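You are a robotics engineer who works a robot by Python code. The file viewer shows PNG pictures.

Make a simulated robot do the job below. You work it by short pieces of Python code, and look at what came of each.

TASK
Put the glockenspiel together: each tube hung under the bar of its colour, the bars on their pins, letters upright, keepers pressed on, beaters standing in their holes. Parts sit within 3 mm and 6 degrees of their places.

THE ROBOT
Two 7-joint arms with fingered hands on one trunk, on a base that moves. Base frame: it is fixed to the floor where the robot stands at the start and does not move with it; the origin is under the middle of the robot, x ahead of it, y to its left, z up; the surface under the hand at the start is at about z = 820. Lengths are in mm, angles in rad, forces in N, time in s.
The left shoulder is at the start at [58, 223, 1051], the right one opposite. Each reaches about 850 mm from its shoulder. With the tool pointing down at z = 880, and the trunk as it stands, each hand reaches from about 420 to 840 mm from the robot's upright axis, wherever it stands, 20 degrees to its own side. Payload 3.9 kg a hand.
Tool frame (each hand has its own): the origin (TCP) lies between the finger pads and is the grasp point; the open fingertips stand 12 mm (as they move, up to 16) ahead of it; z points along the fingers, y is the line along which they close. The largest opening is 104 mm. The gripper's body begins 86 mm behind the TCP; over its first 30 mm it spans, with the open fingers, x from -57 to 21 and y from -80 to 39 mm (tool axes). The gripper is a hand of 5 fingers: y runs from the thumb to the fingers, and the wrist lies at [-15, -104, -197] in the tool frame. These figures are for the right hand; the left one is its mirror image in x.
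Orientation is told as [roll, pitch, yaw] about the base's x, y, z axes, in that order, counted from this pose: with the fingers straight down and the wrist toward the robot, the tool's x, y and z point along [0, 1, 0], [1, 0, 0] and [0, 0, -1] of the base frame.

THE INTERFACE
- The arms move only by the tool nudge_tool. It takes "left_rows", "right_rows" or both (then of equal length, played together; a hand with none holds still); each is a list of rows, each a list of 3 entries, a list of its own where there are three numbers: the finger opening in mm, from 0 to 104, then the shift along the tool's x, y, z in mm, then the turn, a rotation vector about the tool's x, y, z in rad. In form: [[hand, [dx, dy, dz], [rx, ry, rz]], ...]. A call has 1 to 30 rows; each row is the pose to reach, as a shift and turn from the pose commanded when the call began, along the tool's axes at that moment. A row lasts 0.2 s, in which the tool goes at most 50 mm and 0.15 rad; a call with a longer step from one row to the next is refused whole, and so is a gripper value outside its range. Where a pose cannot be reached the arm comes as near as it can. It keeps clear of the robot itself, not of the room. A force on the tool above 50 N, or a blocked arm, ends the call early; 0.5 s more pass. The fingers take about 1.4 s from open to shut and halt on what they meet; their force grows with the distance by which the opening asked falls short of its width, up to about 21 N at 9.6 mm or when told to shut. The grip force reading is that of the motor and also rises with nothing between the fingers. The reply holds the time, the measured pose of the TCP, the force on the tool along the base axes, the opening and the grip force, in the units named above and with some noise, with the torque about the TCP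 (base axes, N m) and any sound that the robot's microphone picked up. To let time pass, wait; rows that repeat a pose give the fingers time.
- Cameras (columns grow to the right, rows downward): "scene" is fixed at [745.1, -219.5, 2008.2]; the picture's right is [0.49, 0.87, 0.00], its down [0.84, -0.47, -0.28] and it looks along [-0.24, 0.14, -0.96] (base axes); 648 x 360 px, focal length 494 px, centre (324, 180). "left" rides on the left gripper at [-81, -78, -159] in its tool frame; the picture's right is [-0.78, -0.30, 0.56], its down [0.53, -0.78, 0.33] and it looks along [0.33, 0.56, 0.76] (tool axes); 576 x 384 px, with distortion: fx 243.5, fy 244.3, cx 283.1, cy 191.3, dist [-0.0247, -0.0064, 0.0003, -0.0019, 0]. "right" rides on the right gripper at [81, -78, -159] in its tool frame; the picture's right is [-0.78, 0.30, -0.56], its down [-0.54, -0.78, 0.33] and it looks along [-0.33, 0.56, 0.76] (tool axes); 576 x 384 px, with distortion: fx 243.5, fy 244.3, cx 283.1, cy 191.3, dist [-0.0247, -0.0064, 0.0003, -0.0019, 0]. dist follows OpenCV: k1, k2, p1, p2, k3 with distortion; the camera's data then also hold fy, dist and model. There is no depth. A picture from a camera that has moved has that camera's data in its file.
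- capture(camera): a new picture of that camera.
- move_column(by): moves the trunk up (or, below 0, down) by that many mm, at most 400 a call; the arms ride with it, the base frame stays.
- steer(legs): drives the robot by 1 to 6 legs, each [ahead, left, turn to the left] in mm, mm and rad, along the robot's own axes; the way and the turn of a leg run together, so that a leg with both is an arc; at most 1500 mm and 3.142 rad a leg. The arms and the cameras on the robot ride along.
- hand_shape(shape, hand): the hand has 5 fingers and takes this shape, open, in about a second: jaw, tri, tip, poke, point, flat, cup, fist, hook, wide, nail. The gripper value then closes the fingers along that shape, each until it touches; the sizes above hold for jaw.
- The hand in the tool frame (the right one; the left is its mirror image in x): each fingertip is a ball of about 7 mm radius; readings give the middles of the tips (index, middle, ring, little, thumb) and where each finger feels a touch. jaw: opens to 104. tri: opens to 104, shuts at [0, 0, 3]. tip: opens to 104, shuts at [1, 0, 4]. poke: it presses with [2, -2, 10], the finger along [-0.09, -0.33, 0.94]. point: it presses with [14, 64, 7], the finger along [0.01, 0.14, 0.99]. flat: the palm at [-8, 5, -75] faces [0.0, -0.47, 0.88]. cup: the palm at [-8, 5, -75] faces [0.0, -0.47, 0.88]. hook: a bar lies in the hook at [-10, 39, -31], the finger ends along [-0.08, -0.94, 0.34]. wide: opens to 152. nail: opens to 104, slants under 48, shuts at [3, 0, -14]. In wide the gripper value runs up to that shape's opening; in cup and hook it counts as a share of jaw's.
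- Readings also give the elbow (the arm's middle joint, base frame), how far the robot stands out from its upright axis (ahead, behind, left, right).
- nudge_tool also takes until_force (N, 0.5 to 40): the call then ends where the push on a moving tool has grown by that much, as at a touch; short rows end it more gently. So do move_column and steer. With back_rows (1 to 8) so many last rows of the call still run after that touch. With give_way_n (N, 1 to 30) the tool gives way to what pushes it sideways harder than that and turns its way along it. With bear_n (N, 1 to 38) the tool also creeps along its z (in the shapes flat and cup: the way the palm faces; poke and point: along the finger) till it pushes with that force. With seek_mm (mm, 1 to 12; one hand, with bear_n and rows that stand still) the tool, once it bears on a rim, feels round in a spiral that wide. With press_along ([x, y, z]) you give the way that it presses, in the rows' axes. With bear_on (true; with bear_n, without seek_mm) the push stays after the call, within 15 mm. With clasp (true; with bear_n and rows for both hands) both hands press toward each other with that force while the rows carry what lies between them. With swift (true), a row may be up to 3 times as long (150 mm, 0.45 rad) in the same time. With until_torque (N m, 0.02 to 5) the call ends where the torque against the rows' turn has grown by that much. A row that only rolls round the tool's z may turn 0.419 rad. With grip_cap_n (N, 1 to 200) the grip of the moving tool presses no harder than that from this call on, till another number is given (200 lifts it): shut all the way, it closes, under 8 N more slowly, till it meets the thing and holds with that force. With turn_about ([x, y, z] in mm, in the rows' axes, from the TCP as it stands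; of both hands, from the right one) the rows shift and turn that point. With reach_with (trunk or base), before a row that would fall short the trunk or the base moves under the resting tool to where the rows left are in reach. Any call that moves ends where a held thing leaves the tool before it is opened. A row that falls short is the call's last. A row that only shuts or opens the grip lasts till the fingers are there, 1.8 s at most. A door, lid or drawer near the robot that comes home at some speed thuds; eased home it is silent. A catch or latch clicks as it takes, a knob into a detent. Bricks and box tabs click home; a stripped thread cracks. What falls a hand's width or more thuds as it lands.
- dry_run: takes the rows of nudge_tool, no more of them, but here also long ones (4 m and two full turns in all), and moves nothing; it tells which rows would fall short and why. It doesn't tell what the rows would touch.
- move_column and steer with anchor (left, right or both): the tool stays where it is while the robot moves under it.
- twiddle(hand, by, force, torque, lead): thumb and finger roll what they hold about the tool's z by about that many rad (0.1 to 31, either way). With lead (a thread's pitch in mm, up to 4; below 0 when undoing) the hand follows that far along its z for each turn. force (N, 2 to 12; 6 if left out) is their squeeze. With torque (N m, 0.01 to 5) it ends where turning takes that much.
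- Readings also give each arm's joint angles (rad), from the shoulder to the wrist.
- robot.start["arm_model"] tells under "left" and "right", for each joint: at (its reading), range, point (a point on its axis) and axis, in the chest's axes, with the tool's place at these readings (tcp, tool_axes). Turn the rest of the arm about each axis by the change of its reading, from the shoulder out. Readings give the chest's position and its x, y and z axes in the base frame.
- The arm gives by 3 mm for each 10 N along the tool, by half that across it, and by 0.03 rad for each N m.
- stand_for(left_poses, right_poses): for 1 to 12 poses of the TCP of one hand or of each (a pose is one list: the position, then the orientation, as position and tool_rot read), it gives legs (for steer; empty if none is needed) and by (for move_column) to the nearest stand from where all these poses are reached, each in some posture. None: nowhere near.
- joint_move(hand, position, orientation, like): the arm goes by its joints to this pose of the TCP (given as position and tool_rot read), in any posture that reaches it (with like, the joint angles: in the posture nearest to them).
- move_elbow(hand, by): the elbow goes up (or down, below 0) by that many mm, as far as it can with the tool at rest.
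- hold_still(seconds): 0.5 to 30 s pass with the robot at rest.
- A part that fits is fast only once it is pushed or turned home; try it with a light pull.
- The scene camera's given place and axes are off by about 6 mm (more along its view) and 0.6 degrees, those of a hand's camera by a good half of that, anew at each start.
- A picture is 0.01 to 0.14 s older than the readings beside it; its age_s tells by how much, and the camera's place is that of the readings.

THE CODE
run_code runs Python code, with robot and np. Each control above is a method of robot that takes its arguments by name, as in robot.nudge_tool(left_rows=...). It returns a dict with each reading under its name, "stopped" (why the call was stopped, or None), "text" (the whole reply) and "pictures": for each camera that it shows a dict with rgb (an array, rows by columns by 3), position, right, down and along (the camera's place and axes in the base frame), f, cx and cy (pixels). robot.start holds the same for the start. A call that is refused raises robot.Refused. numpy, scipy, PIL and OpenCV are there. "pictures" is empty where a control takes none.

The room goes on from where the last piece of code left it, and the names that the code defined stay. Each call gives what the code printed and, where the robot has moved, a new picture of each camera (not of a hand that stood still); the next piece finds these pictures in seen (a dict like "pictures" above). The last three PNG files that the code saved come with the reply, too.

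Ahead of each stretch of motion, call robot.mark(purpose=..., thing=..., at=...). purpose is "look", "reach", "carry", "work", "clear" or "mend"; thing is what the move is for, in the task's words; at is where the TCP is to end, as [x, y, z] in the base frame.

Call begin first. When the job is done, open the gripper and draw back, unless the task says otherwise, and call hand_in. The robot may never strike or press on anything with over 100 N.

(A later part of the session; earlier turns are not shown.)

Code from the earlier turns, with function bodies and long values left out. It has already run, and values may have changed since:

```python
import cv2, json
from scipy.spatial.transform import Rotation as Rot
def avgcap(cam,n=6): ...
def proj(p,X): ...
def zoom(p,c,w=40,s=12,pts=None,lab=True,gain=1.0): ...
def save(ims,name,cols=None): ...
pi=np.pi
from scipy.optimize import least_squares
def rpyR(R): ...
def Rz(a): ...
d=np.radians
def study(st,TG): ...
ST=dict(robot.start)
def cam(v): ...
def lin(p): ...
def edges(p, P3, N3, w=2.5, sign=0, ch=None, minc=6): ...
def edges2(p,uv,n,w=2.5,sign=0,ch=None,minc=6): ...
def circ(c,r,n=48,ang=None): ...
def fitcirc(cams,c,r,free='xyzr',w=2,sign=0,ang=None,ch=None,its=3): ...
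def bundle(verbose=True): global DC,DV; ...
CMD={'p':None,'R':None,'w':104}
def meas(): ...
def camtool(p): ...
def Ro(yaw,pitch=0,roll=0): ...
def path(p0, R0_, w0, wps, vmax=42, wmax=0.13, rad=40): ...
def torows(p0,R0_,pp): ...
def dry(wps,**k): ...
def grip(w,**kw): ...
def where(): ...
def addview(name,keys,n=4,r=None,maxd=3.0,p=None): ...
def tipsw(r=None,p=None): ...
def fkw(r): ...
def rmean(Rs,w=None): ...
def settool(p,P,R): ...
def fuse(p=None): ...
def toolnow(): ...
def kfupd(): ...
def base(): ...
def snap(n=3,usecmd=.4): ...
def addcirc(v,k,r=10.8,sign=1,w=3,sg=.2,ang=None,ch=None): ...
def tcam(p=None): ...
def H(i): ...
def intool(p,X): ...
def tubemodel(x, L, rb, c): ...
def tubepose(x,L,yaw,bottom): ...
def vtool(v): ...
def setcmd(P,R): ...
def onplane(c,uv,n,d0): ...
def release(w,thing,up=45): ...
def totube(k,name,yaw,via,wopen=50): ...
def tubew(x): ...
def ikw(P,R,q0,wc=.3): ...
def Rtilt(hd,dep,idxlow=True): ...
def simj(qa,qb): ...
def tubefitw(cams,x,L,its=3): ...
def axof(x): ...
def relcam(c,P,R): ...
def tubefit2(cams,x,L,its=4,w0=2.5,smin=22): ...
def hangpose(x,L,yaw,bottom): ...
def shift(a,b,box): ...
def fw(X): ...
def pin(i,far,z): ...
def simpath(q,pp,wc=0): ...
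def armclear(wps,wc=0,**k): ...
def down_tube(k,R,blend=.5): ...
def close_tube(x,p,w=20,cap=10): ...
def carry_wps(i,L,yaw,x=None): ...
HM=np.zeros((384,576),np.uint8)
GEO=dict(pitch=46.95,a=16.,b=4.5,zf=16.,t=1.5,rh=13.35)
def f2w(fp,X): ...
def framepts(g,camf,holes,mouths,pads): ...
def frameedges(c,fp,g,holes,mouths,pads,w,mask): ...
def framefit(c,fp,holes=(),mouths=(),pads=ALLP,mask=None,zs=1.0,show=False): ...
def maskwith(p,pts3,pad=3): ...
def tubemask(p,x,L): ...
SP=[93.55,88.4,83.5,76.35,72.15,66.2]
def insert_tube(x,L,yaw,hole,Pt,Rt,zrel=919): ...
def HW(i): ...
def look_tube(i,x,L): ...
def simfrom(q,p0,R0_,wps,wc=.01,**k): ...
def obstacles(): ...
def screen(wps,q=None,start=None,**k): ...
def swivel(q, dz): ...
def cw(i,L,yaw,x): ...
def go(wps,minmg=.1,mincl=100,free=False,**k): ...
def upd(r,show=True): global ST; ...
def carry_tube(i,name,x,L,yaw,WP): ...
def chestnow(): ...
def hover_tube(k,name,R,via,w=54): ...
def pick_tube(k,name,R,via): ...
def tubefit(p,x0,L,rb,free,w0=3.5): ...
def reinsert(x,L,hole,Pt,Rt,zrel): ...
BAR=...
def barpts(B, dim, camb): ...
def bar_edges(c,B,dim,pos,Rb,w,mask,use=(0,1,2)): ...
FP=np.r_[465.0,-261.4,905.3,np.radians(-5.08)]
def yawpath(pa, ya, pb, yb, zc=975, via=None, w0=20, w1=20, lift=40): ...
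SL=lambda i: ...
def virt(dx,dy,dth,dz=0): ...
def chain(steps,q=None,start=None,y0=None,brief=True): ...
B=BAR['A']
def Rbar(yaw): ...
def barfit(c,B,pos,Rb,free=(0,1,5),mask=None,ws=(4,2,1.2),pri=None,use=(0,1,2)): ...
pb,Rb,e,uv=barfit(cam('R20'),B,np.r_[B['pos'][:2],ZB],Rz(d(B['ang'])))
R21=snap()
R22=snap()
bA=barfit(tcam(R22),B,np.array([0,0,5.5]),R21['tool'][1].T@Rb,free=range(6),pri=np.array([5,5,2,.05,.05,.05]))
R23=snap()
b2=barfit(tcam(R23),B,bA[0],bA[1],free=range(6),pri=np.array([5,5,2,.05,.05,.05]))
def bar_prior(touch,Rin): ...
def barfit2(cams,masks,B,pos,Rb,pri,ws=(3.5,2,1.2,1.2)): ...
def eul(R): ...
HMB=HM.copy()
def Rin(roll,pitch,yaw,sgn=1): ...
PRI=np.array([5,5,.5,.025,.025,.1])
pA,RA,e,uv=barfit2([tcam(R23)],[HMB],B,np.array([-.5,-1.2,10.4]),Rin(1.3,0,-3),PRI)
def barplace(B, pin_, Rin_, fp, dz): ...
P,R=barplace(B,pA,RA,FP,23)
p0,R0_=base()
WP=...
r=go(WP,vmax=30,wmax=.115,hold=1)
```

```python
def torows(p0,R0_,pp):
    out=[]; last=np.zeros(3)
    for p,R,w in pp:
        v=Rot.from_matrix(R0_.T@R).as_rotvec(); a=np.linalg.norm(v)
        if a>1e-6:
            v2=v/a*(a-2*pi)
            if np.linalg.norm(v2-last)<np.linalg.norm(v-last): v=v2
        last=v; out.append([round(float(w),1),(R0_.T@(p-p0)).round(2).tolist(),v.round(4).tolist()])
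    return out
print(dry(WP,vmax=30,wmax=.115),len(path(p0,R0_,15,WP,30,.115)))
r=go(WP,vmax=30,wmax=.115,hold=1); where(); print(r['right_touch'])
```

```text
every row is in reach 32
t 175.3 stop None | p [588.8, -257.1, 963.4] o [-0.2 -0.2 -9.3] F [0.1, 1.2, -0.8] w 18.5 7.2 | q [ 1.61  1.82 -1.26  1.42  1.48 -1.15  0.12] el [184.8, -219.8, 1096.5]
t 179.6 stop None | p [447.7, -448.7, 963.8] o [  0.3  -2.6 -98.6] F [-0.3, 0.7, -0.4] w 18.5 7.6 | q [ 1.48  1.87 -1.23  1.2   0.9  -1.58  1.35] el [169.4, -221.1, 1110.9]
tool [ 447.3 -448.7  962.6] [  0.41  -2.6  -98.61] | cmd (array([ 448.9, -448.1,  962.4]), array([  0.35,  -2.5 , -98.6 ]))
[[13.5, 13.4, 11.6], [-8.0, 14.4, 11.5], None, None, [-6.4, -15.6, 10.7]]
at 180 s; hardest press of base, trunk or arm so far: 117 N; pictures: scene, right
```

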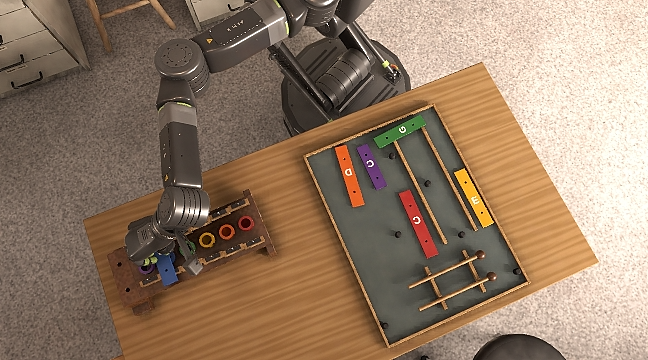

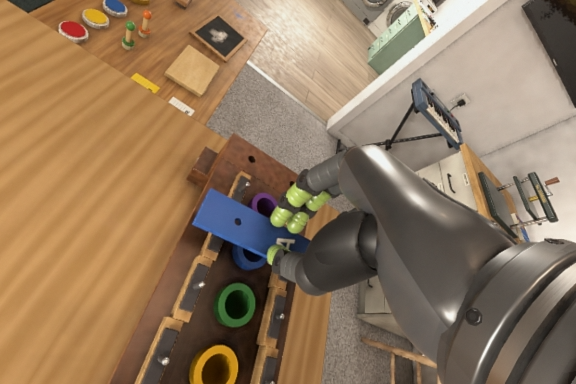

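```python
def barmask(p,B,pos,Rb):
    L,W=B['dim'][:2]; c=np.array([[a*L/2,b*W/2,z] for a in (1,-1) for b in (1,-1) for z in (0,-5)]); m=maskwith(p,c@Rb.T+pos,3); return np.maximum(m,HMB)
def scenemask(c,Pt,Rt):
    # hull of the hand as the scene camera sees it
    m=np.zeros((360,648),np.uint8)
    for box in (((-20,20),(-26,26),(-20,12)),((-50,22),(-45,45),(-70,-20)),((-62,28),(-90,45),(-140,-60)),((-65,35),(-155,-40),(-250,-130)),((55,105),(-105,-50),(-190,-135))):
        q=np.array([[x,y,z] for x in box[0] for y in box[1] for z in box[2]],float)@Rt.T+Pt; cv2.fillPoly(m,[cv2.convexHull(proj(c,q).round().astype(np.int32))],1)
    return m
def look_bar(B,pin_,Rin_,pads=None,scene=True,pri=PRI):
    p=snap(4,usecmd=.2); Pt,Rt=p['tool']; m=barmask(p,B,pin_,Rin_)
    for k in DONE:
        Bk=BAR[k]; q=f2w(FP,np.array([[a*Bk['dim'][0]/2,-GEO['pitch']*(Bk['slot']-1)+b*15,GEO['zf']+z] for a in (1,-1) for b in (1,-1) for z in (0,5)]))
        cv2.fillPoly(m,[cv2.convexHull(proj(cam(p),q).round().astype(np.int32))],1)
    free=[i for i in range(1,7) if i not in [BAR[k]['slot'] for k in DONE]]
    fp,e,im2=framefit(cam(p),FP,(),free,[(i,f) for i in free for f in (0,1)],mask=m,show=True,zs=.7)
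    print('frame',fp[:3].round(2),np.degrees(fp[3]).round(2),e)
    cams=[tcam(p)]; masks=[HMB]
    p1,R1_,e1,uv=barfit2(cams,masks,B,pin_,Rin_,pri); print('hand only',p1.round(2),eul(R1_),e1)
    ims=[zoom(p,(255,230),70,6,pts=uv[0]),im2]
    if scene:
        s=cam(avgcap('scene',5)); Pc=Pt+(FP[:3]-fp[:3])
        p1,R1_,e1,uv=barfit2(cams+[relcam(s,Pc,Rt)],masks+[scenemask(s,Pt,Rt)],B,pin_,Rin_,pri); print('with scene',p1.round(2),eul(R1_),e1)
        ims.append(zoom(s,proj(s,Pt+Rt@p1)[0],45,9,pts=uv[1] if len(uv[1]) else None))
    Rf=Rz(fp[3]).T@Rt@R1_; cf=(Pt+Rt@p1-fp[:3])@Rz(fp[3])-[0,-GEO['pitch']*(B['slot']-1),GEO['zf']+5]
    print('far hole off',(cf+Rf@[B['sp']/2,0,0]-[B['sp']/2,0,0]).round(2),'near hole off',(cf-Rf@[B['sp']/2,0,0]+[B['sp']/2,0,0]).round(2),'rpy',np.degrees(Rot.from_matrix(Rf).as_euler('xyz')).round(2))
    save(ims[::2],'a.png'); save([im2],'b.png'); return p1,R1_,fp,Pt,Rt
DONE=[]
pA2,RA2,fp,Pt,Rt=look_bar(B,pA+[0,0,.4],RA)
```

```text
frame [ 466.19 -260.97  904.71] -5.05 (np.float64(0.17), 73)
hand only [ 0.16 -1.14 10.31] [ 1.55  1.03 -4.49] (np.float64(0.08), [51])
with scene [ 0.15 -1.16 10.3 ] [ 1.51  0.85 -4.38] (np.float64(0.08), [51, 31])
far hole off [-1.77 -0.41 27.56] near hole off [-1.75 -1.51 26.23] rpy [-1.1  -1.05  0.88]
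at 180 s; hardest press of base, trunk or arm so far: 117 N; pictures: a.png, b.png
```

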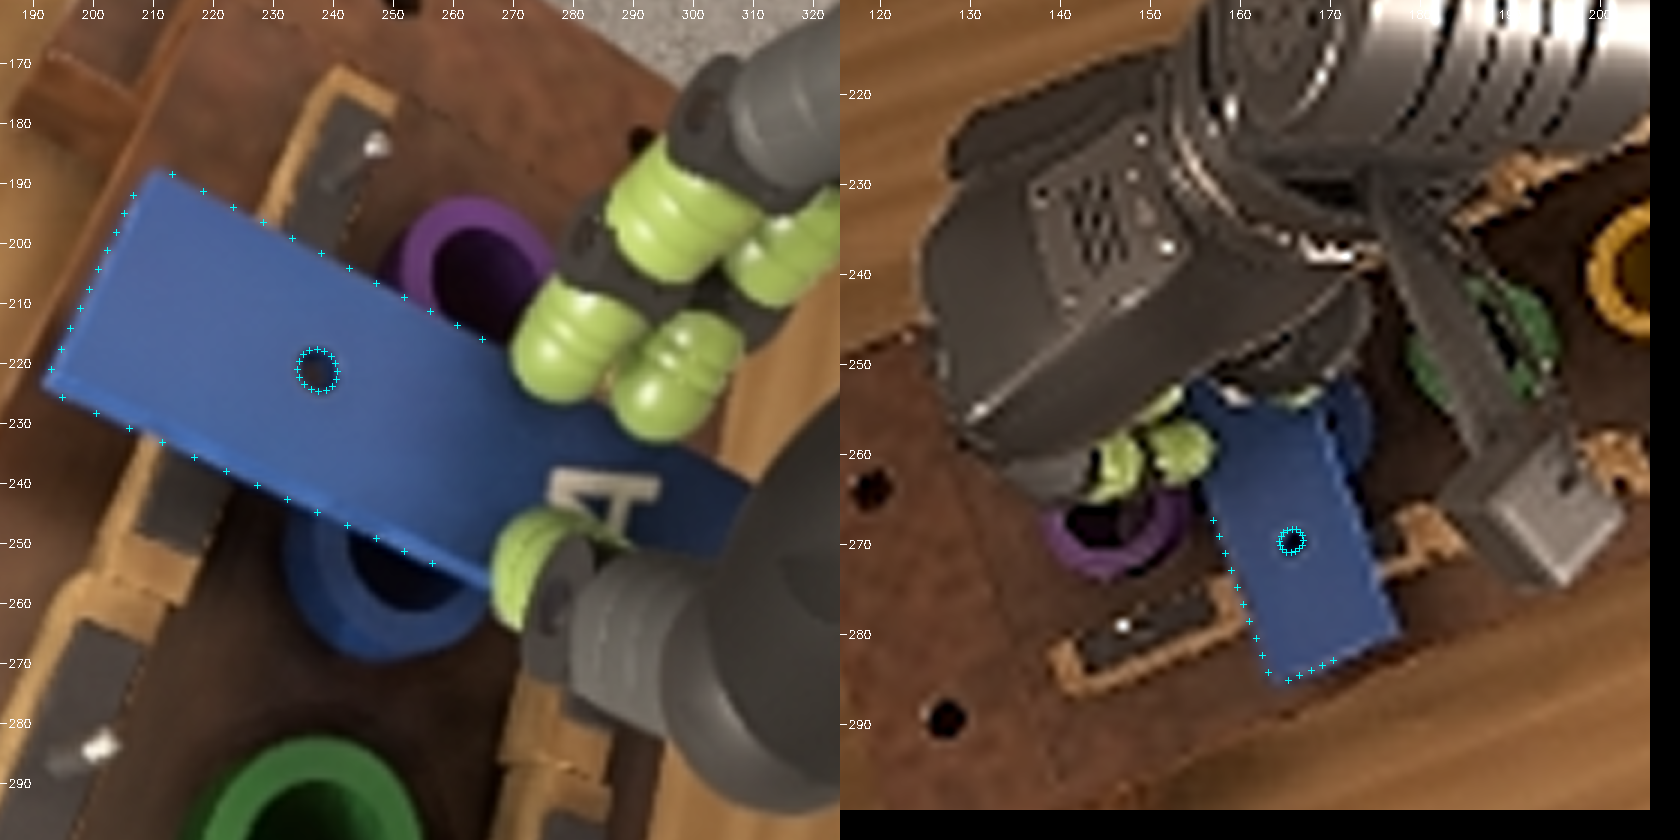

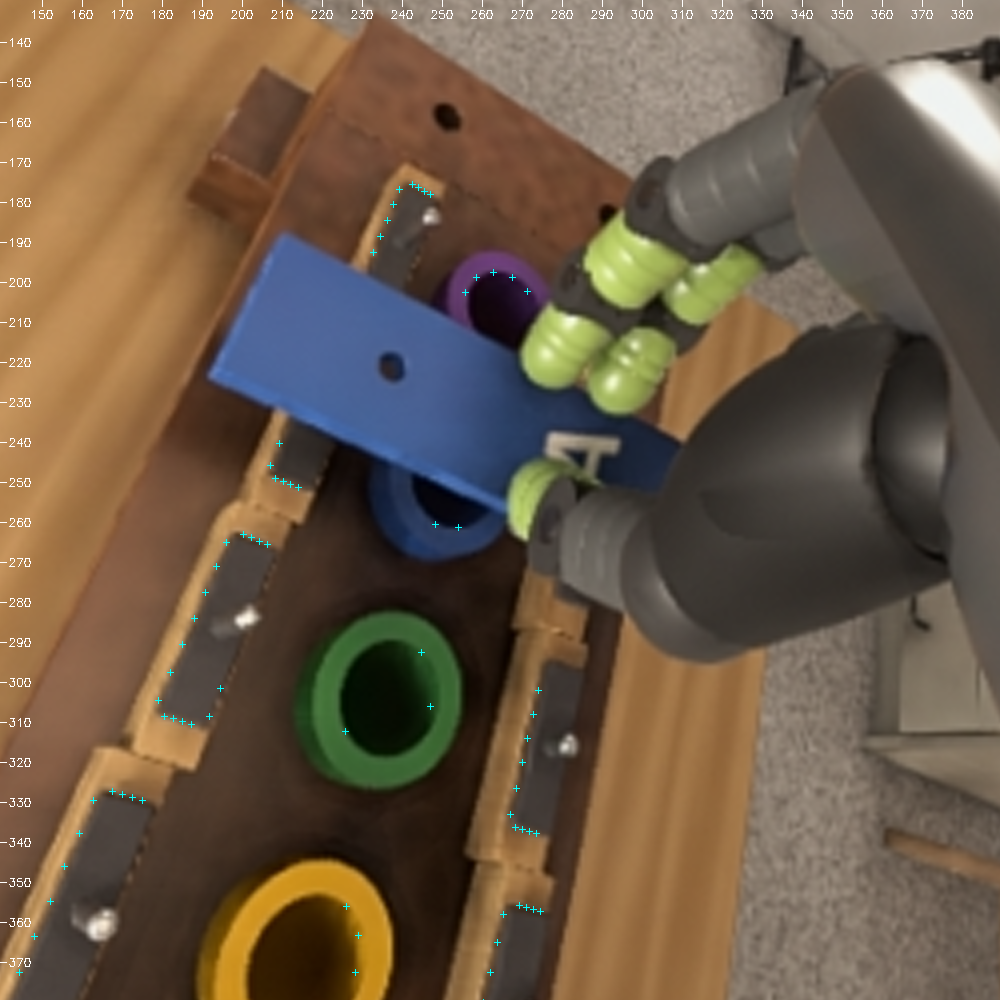

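```python
def pinpts(fp,idx,zf=31.5,zn=24):
    return f2w(fp,np.array([[s*SP[i-1]/2,-GEO['pitch']*(i-1),z] for i in idx for s,z in ((1,GEO['zf']),(1,zf),(-1,GEO['zf']),(-1,zn))]))
setcmd(Pt,Rt); fpm=.7*fp+.3*FP
P,R=barplace(B,pA2,RA2,fpm,18.5)
r=go([(P,R,15)],vmax=4,hold=1); print(r['right_touch'])
pA2,RA2,fp,Pt,Rt=look_bar(B,pA2,RA2)
p=snap(4,usecmd=.2); c=cam(p); uv=proj(c,pinpts(fp,(3,4,6)))
save([zoom(p,uv[k:k+2].mean(0),12,16,pts=uv,gain=1.3) for k in (0,4,6,8)]+[zoom(p,(238,221),12,16,gain=1.3,pts=proj(c,pinpts(fp,(5,))))],'c.png')
```

```text
t 180.9 stop None | p [450.4, -447.2, 954.9] o [ -0.8  -1.7 -99.3] F [-0.5, 0.3, -0.3] w 18.5 7.8 | q [ 1.48  1.85 -1.24  1.16  0.91 -1.59  1.35] el [180.5, -218.0, 1106.6]
[[12.3, 13.9, 11.9], [-8.7, 13.2, 11.2], None, None, [-5.6, -15.8, 10.4]]
frame [ 465.36 -261.2   905.13] -5.09 (np.float64(0.16), 69)
hand only [ 0.14 -1.24 10.19] [ 1.29  0.8  -4.39] (np.float64(0.06), [49])
with scene [ 0.13 -1.24 10.21] [ 1.28  0.66 -4.31] (np.float64(0.07), [49, 26])
far hole off [ 1.37  0.65 18.43] near hole off [ 1.38  0.61 18.71] rpy [-0.31  0.22  0.03]
at 181 s; hardest press of base, trunk or arm so far: 117 N; pictures: scene, right, a.png, b.png, c.png
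```

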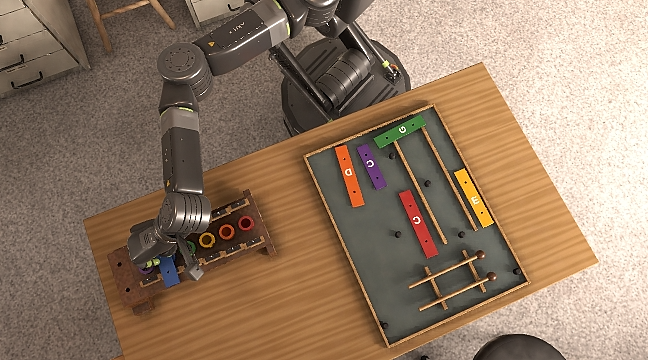

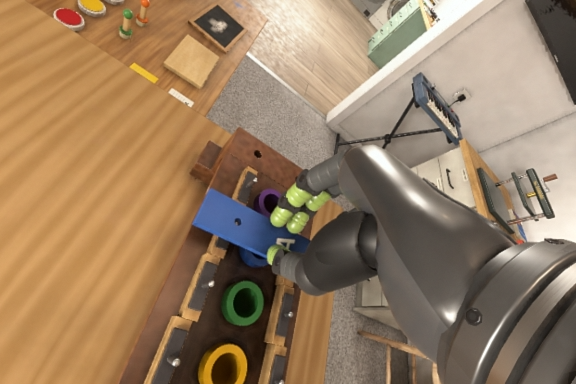

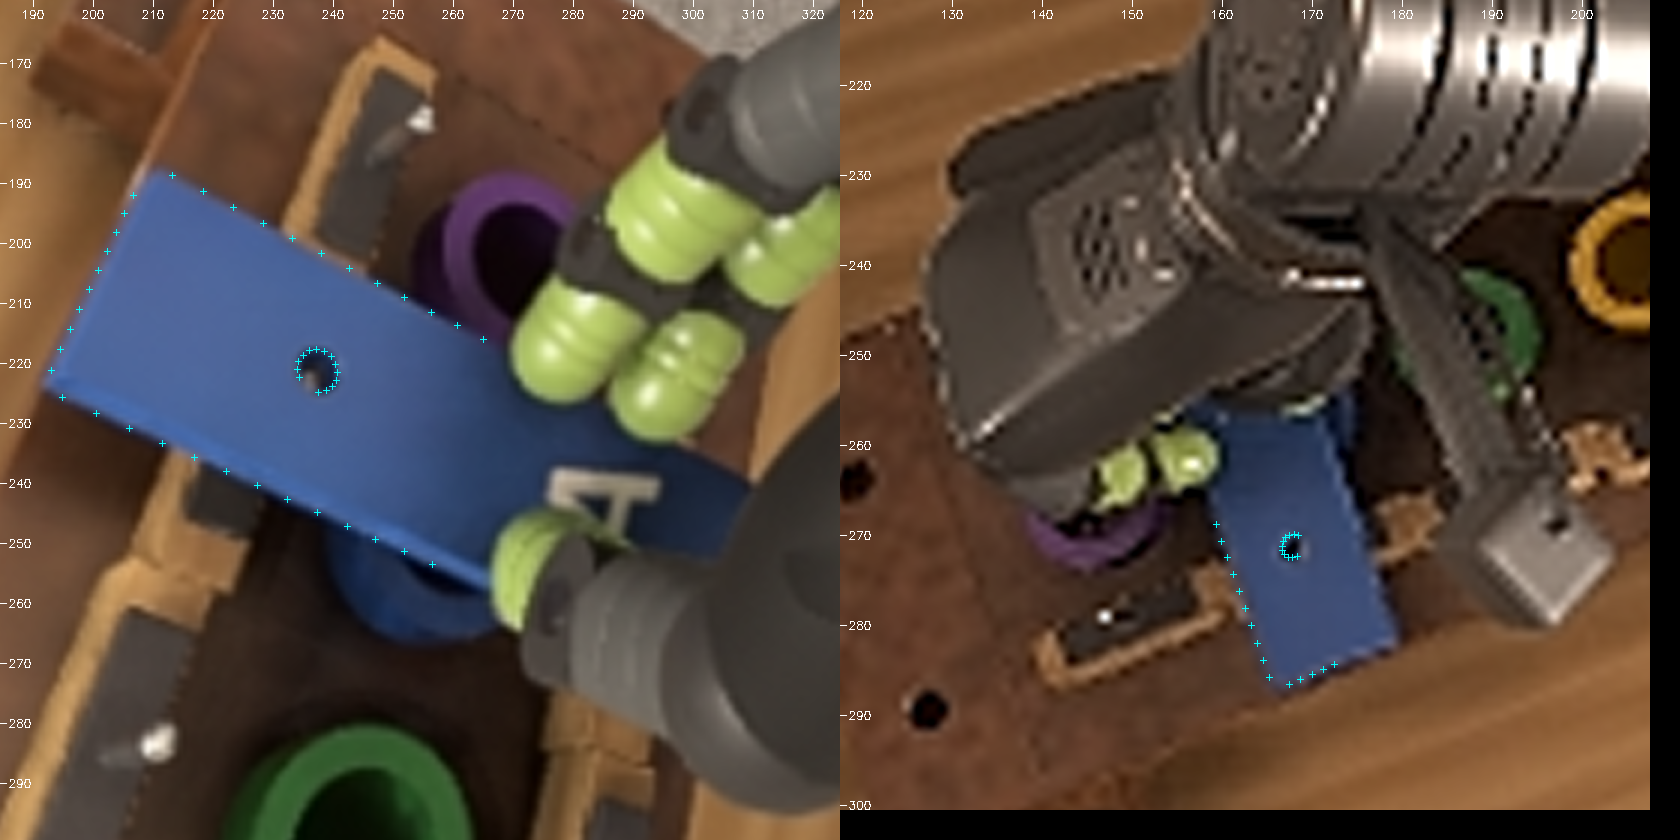

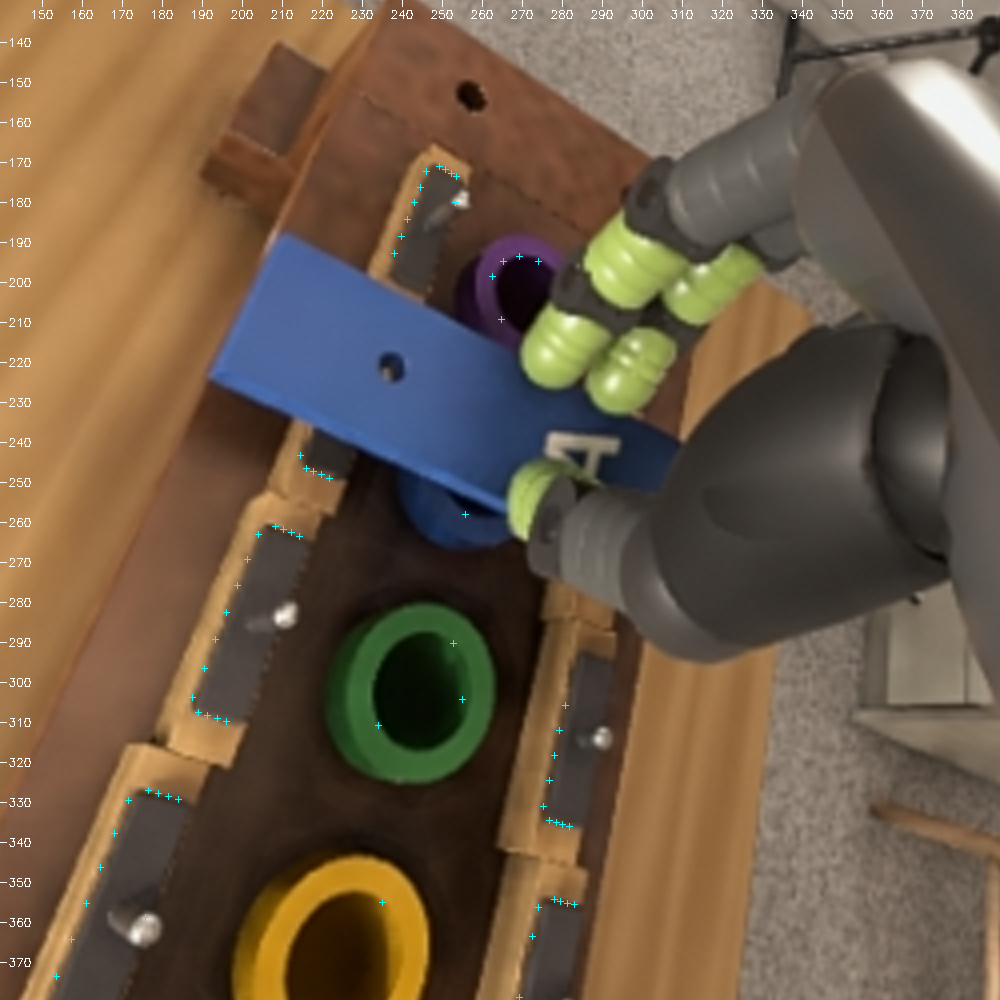

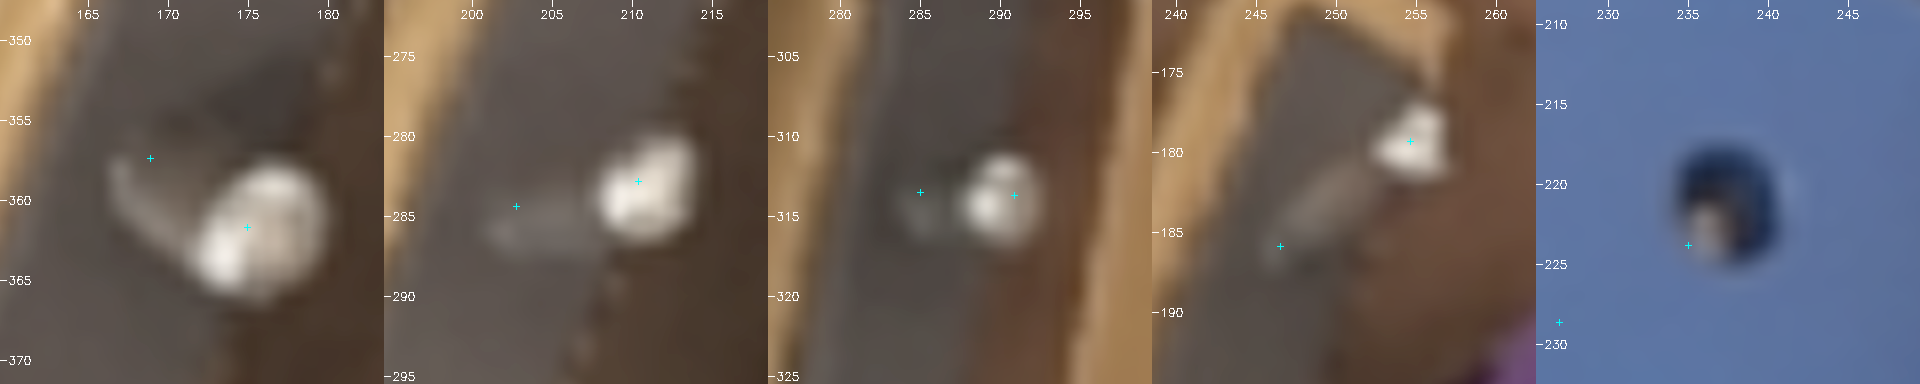

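```python
setcmd(Pt,Rt)
P,R=barplace(B,pA2,RA2,fp,17.5)
r=go([(P,R,15),(P-[0,0,7],R,15)],vmax=1.6,rad=0,until_force=1.5); print(r['right_touch'])
pA3,RA3,fp,Pt,Rt=look_bar(B,pA2,RA2,scene=False)
```

```text
t 182.8 stop None | p [449.5, -447.6, 947.4] o [ -0.7  -1.1 -99.5] F [0.6, 0.0, 0.3] w 18.5 7.8 | q [ 1.48  1.85 -1.26  1.16  0.93 -1.57  1.36] el [175.6, -222.4, 1108.8]
[[12.3, 12.9, 10.5], [-9.1, 14.3, 11.5], None, None, [-5.9, -16.5, 9.8]]
frame [ 466.12 -260.82  905.12] -5.13 (np.float64(0.16), 75)
hand only [ 0.14 -1.41 10.  ] [ 0.47  0.6  -4.3 ] (np.float64(0.09), [51])
far hole off [-0.18 -0.09 10.72] near hole off [-0.18 -0.1  10.86] rpy [-0.6   0.11  0.01]
at 183 s; hardest press of base, trunk or arm so far: 117 N; pictures: scene, right, a.png, b.png
```

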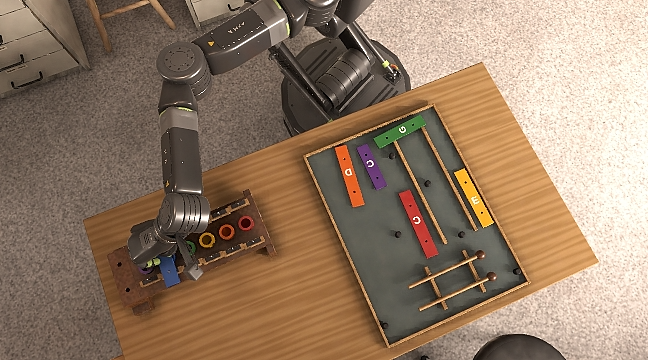

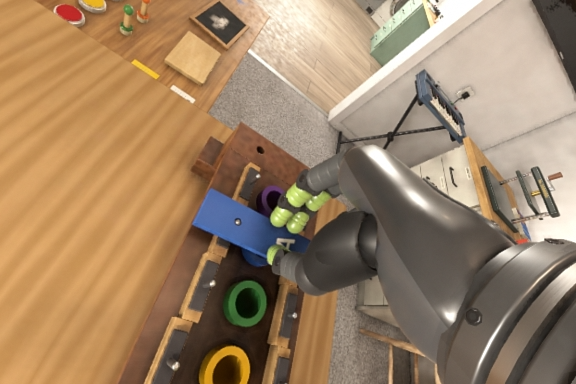

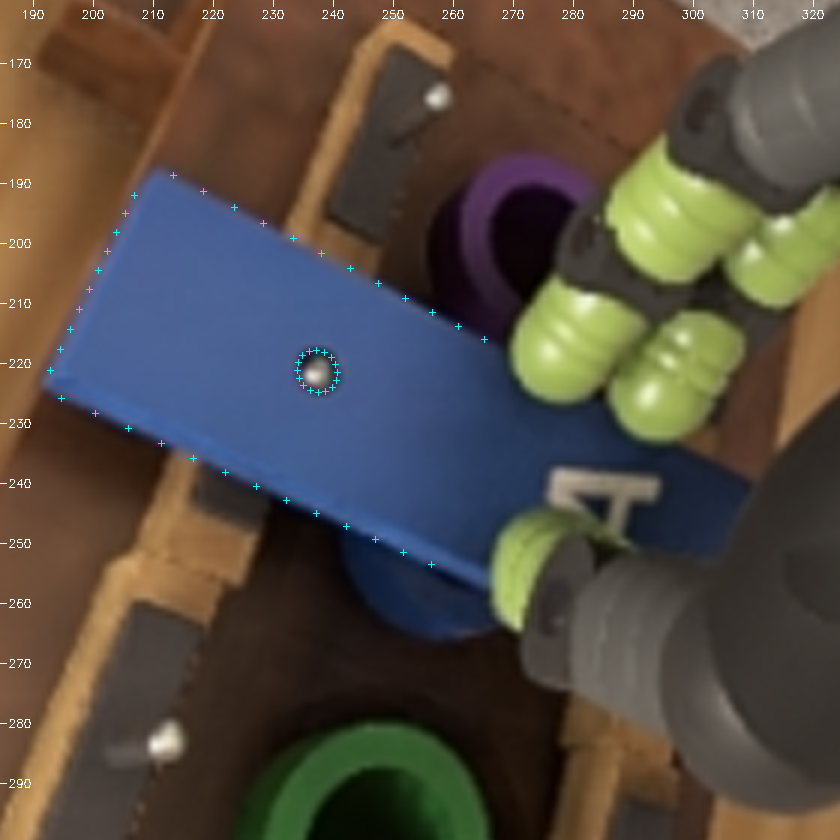

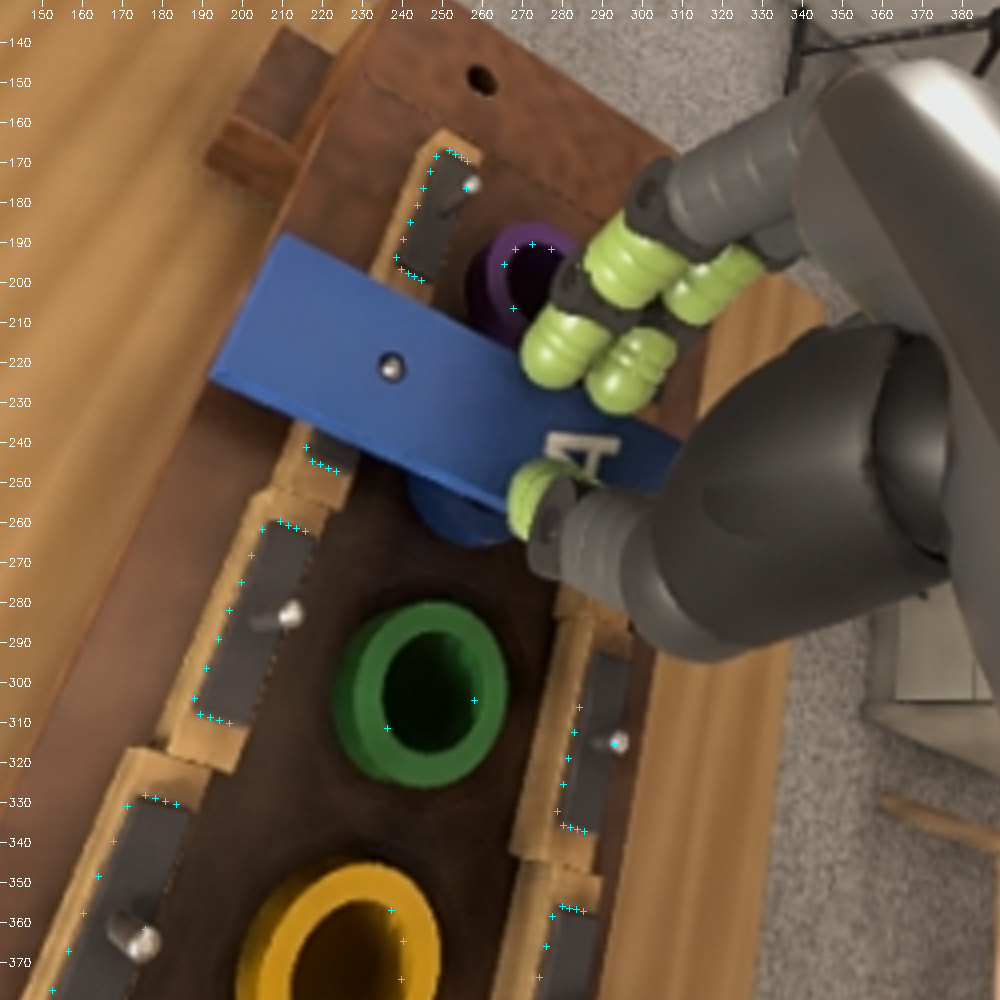

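```python
p0,R0_=CMD['p'],CMD['R']; setcmd(p0,R0_)
r=go([(p0-[0,0,12.5],R0_,15)],vmax=2,until_force=1.5); print(r['right_touch'])
pA3,RA3,fp,Pt,Rt=look_bar(B,pA3,RA3,scene=False,pri=np.array([5,5,1,.05,.08,.1]))
```

```text
t 184.4 stop stopped in row 6 (right hand): the force on the tool changed by as much as was asked; the commanded pose now lies on the row's line, as far along as the tool got | p [449.6, -447.5, 939.9] o [ -0.8  -1.1 -99.4] F [0.7, 0.7, 0.9] w 18.8 7.4 | q [ 1.47  1.86 -1.28  1.18  0.94 -1.55  1.38] el [174.6, -219.7, 1107.8]
[None, [-4.9, 14.6, 10.6], None, None, [-4.4, -15.8, 10.4]]
frame [ 466.26 -261.71  904.85] -5.13 (np.float64(0.15), 69)
hand only [ 0.47 -0.47  9.99] [ 1.28 -4.07 -2.74] (np.float64(0.07), [52])
far hole off [-0.53 -0.54  1.84] near hole off [-0.24  1.51  7.92] rpy [ 0.12  4.83 -1.63]
at 184 s; hardest press of base, trunk or arm so far: 117 N; pictures: scene, right, a.png, b.png
```

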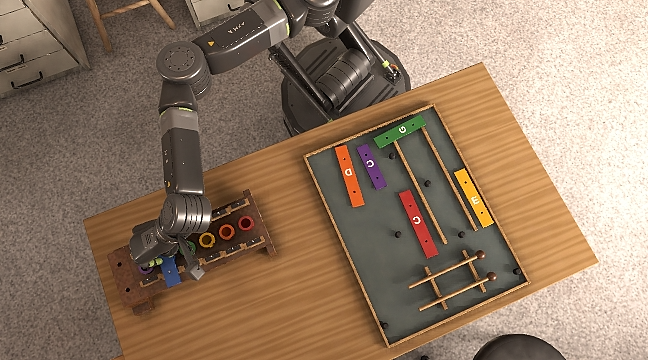

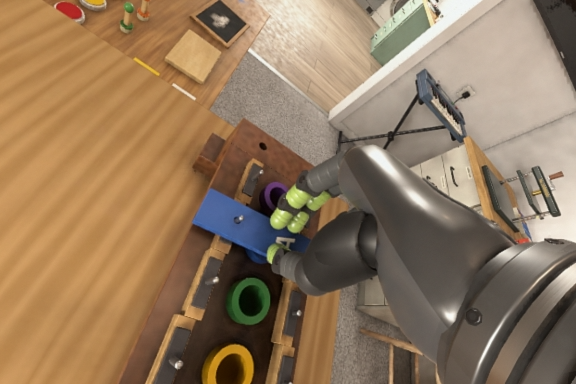

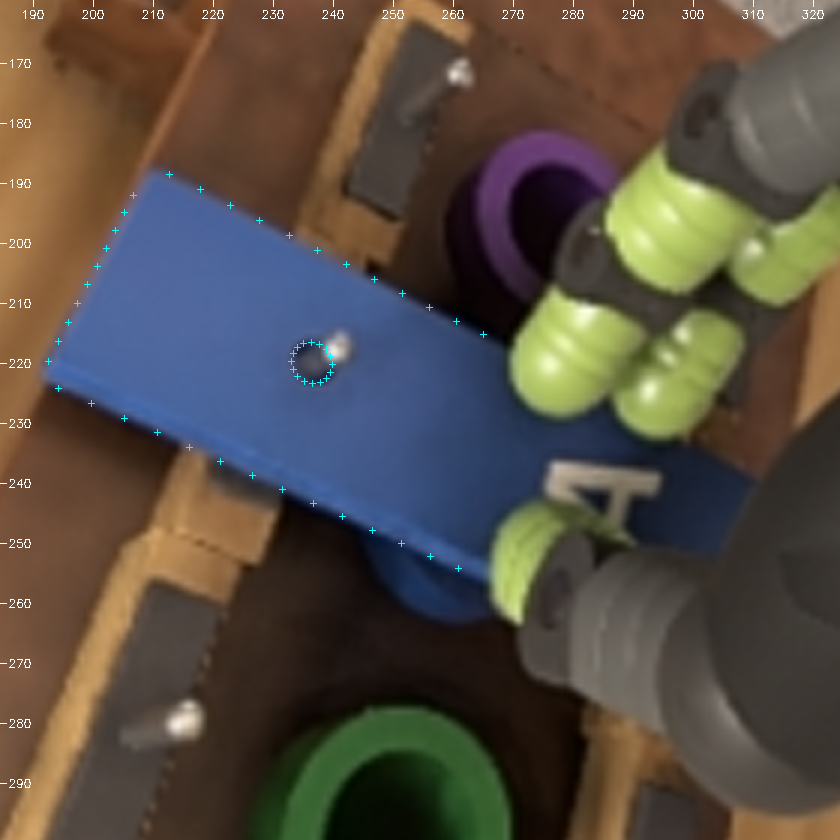

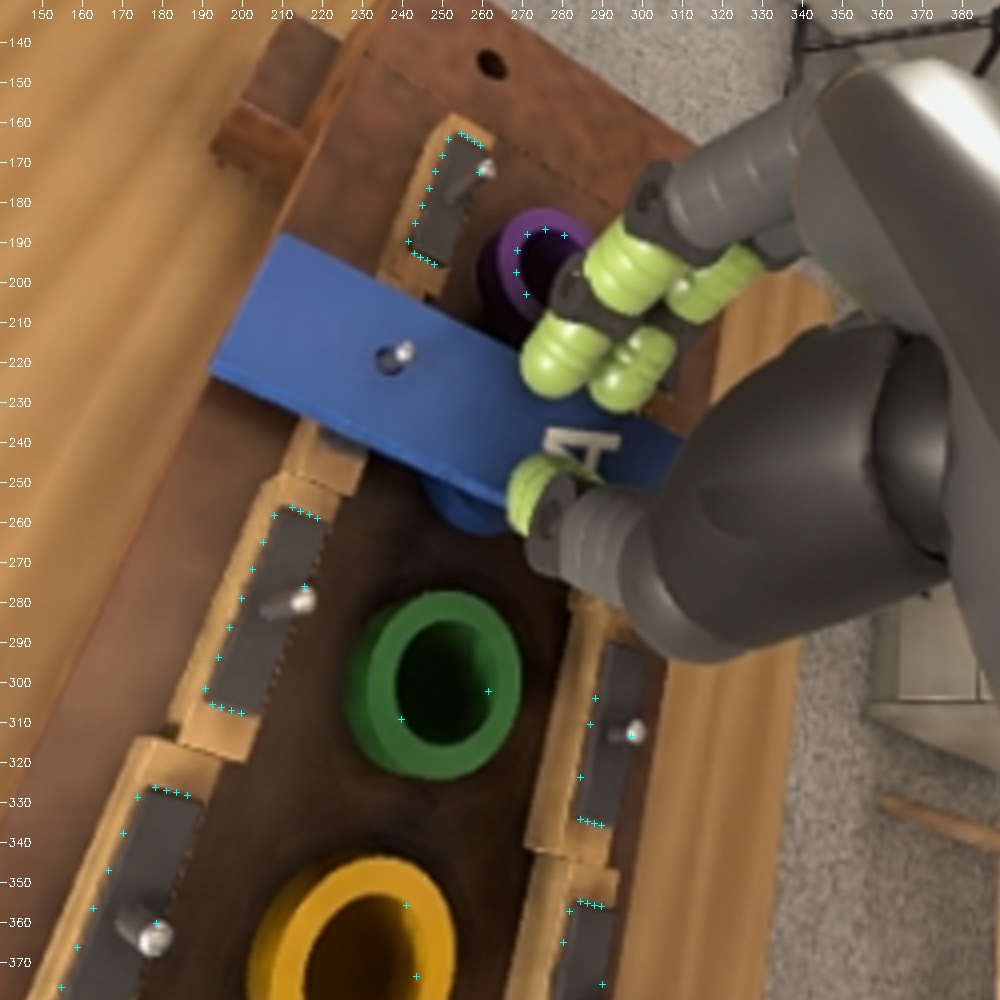

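```python
s=cam(avgcap('scene',8)); p=snap(4,usecmd=.2)
ms=np.ones((360,648),np.uint8); cv2.fillPoly(ms,[np.array([(157,262),(173,257),(184,284),(165,292)],np.int32)],0)
Pc=Pt+(FP[:3]-fp[:3])
for cams,masks in (([tcam(p),relcam(s,Pc,Rt)],[HMB,ms]),([relcam(s,Pc,Rt)],[ms])):
    p1,R1_,e1,uv=barfit2(cams,masks,B,pA3,RA3,np.array([5,5,1,.05,.08,.1]) if len(cams)>1 else np.array([5,5,.2,.01,.01,.1]))
    Rf=Rz(fp[3]).T@Rt@R1_; cf=(Pt+Rt@p1-fp[:3])@Rz(fp[3])-[0,-GEO['pitch']*4,GEO['zf']+5]
    print(e1,'far',(cf+Rf@[B['sp']/2,0,0]-[B['sp']/2,0,0]).round(2),'near',(cf-Rf@[B['sp']/2,0,0]+[B['sp']/2,0,0]).round(2),'rpy',np.degrees(Rot.from_matrix(Rf).as_euler('xyz')).round(2))
save([zoom(s,(168,270),22,20,pts=uv[0]),zoom(p,(300,240),40,11,gain=1.5)],'a.png')
print(ST['right_moment'],ST['right_force'])
```

```text
(np.float64(0.09), [52, 44]) far [-0.38 -0.34  2.29] near [-0.09  1.77  8.38] rpy [ 0.62  4.84 -1.68]
(np.float64(0.05), [47]) far [ 1.04 -0.3   1.71] near [1.35 2.54 7.8 ] rpy [ 0.06  4.84 -2.27]
[0.03, 0.04, 0.03] [0.7, 0.7, 0.9]
at 184 s; hardest press of base, trunk or arm so far: 117 N; pictures: a.png
```

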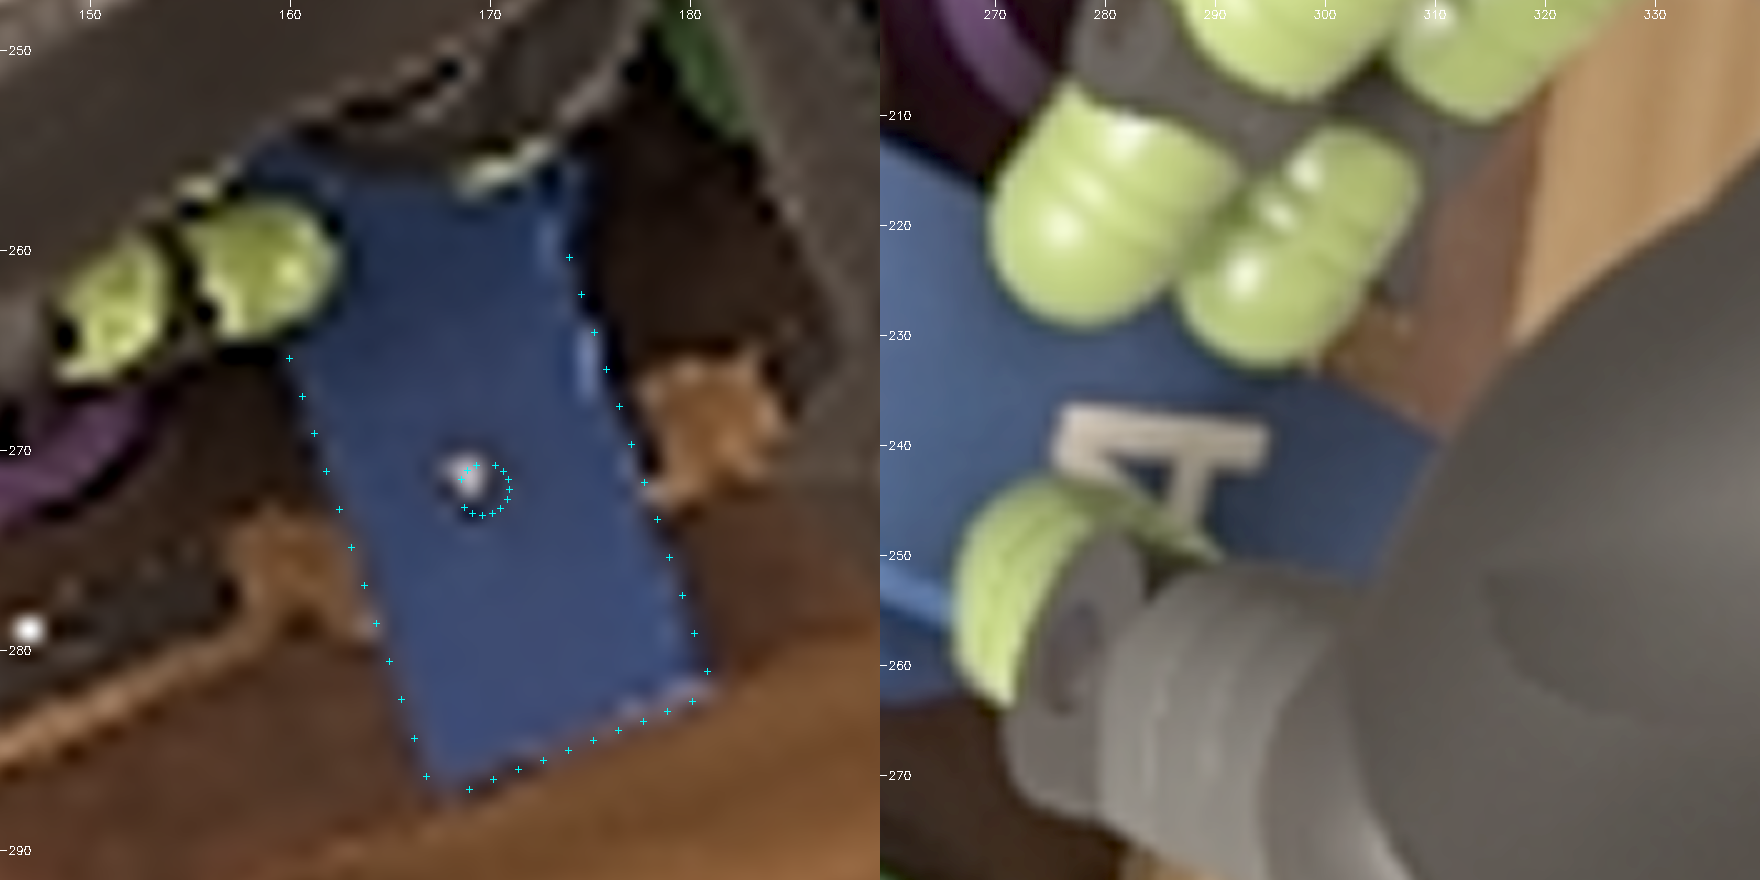

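```python
def about(P,R,c,rv):
    M=Rot.from_rotvec(rv).as_matrix(); return c+M@(P-c),M@R
setcmd(Pt,Rt); cpin=f2w(fp,[B['sp']/2,-GEO['pitch']*4,GEO['zf']+4])[0]; vhat=Rz(fp[3])[:,1]
P1,R1_=about(Pt,Rt,cpin,[0,0,d(1.9)]); P2,R2_=about(P1,R1_,cpin,-vhat*d(4.5)); print(P1-Pt,P2-P1)
r=go([(P1,R1_,15)],hold=1,show=False)
r=go([(P2,R2_,15)],vmax=1,wmax=.02,until_force=2); print(r['right_touch'])
pA4,RA4,fp,Pt,Rt=look_bar(B,pA3,RA3,scene=False,pri=np.array([5,5,1,.05,.08,.1]))
```

```text
[-0.09727233 -1.2173095   0.        ] [-1.1286093   0.10135315 -2.93742448]
t 186.5 stop None | p [449.7, -447.7, 938.2] o [  3.7  -1.  -97.9] F [0.2, 0.6, 0.4] w 18.6 7.8 | q [ 1.5   1.92 -1.33  1.25  0.97 -1.47  1.42] el [155.7, -223.8, 1111.6]
[None, [-5.1, 15.0, 11.6], None, None, [-5.3, -14.7, 10.3]]
frame [ 466.41 -261.08  905.05] -5.05 (np.float64(0.11), 71)
hand only [ 0.63 -0.74 10.01] [ 1.69 -4.62 -2.96] (np.float64(0.06), [50])
far hole off [-0.01 -0.32  1.62] near hole off [-0.   -0.52  2.78] rpy [0.47 0.92 0.16]
at 187 s; hardest press of base, trunk or arm so far: 117 N; pictures: scene, right, a.png, b.png
```

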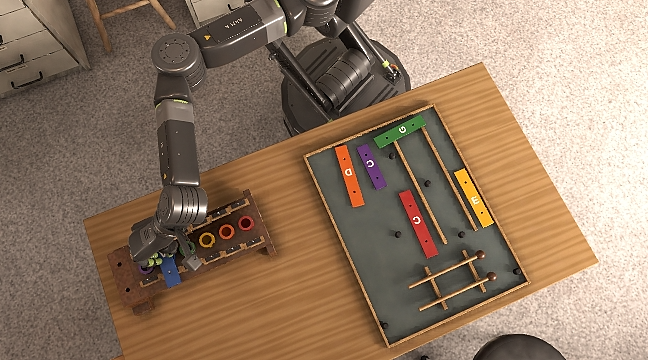

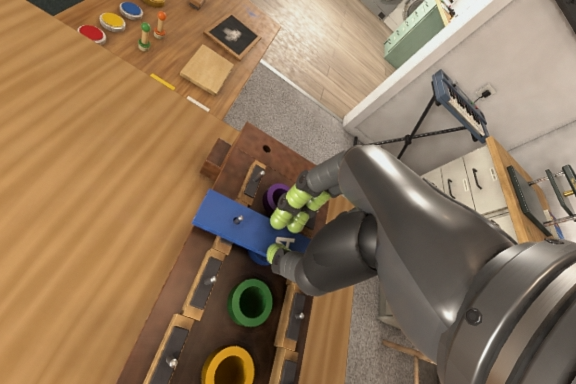

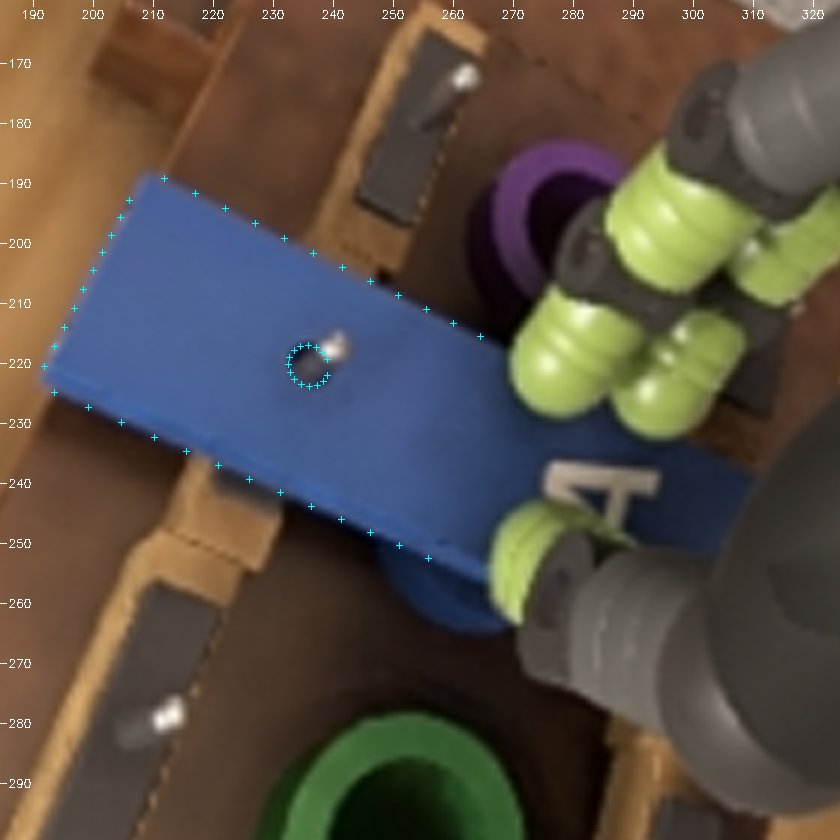

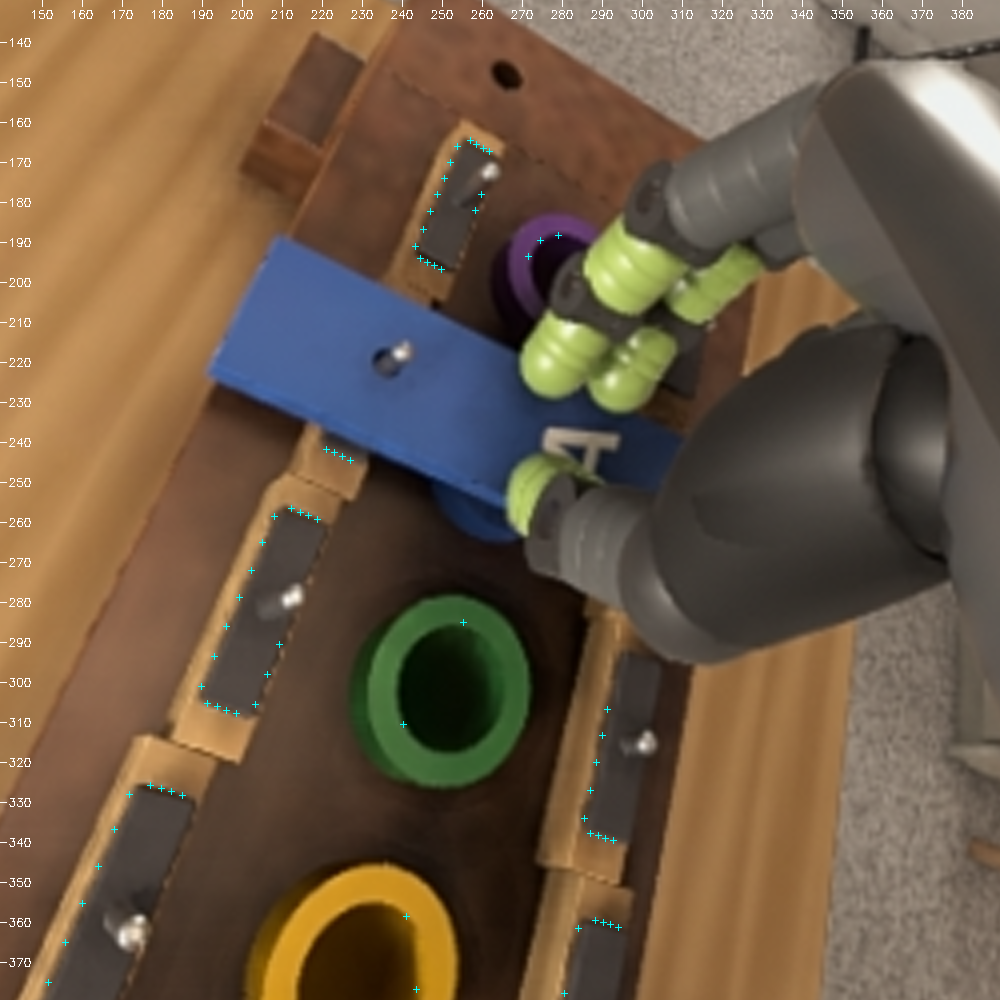

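```python
import inspect
print(where())
```

```text
tool [ 448.8 -447.9  937.9] [  3.75  -1.04 -97.87] | cmd (array([ 447.8, -448.5,  937.5]), array([  3.78,  -1.  , -97.64]))
(array([ 448.76539739, -447.91585931,  937.91235857]), array([[ 0.98862987, -0.13682202,  0.06237563],
       [-0.13537795, -0.99043049, -0.02683766],
       [ 0.06545071,  0.01808823, -0.99769185]]))
at 187 s; hardest press of base, trunk or arm so far: 117 N; pictures: none, as the robot has not moved
```

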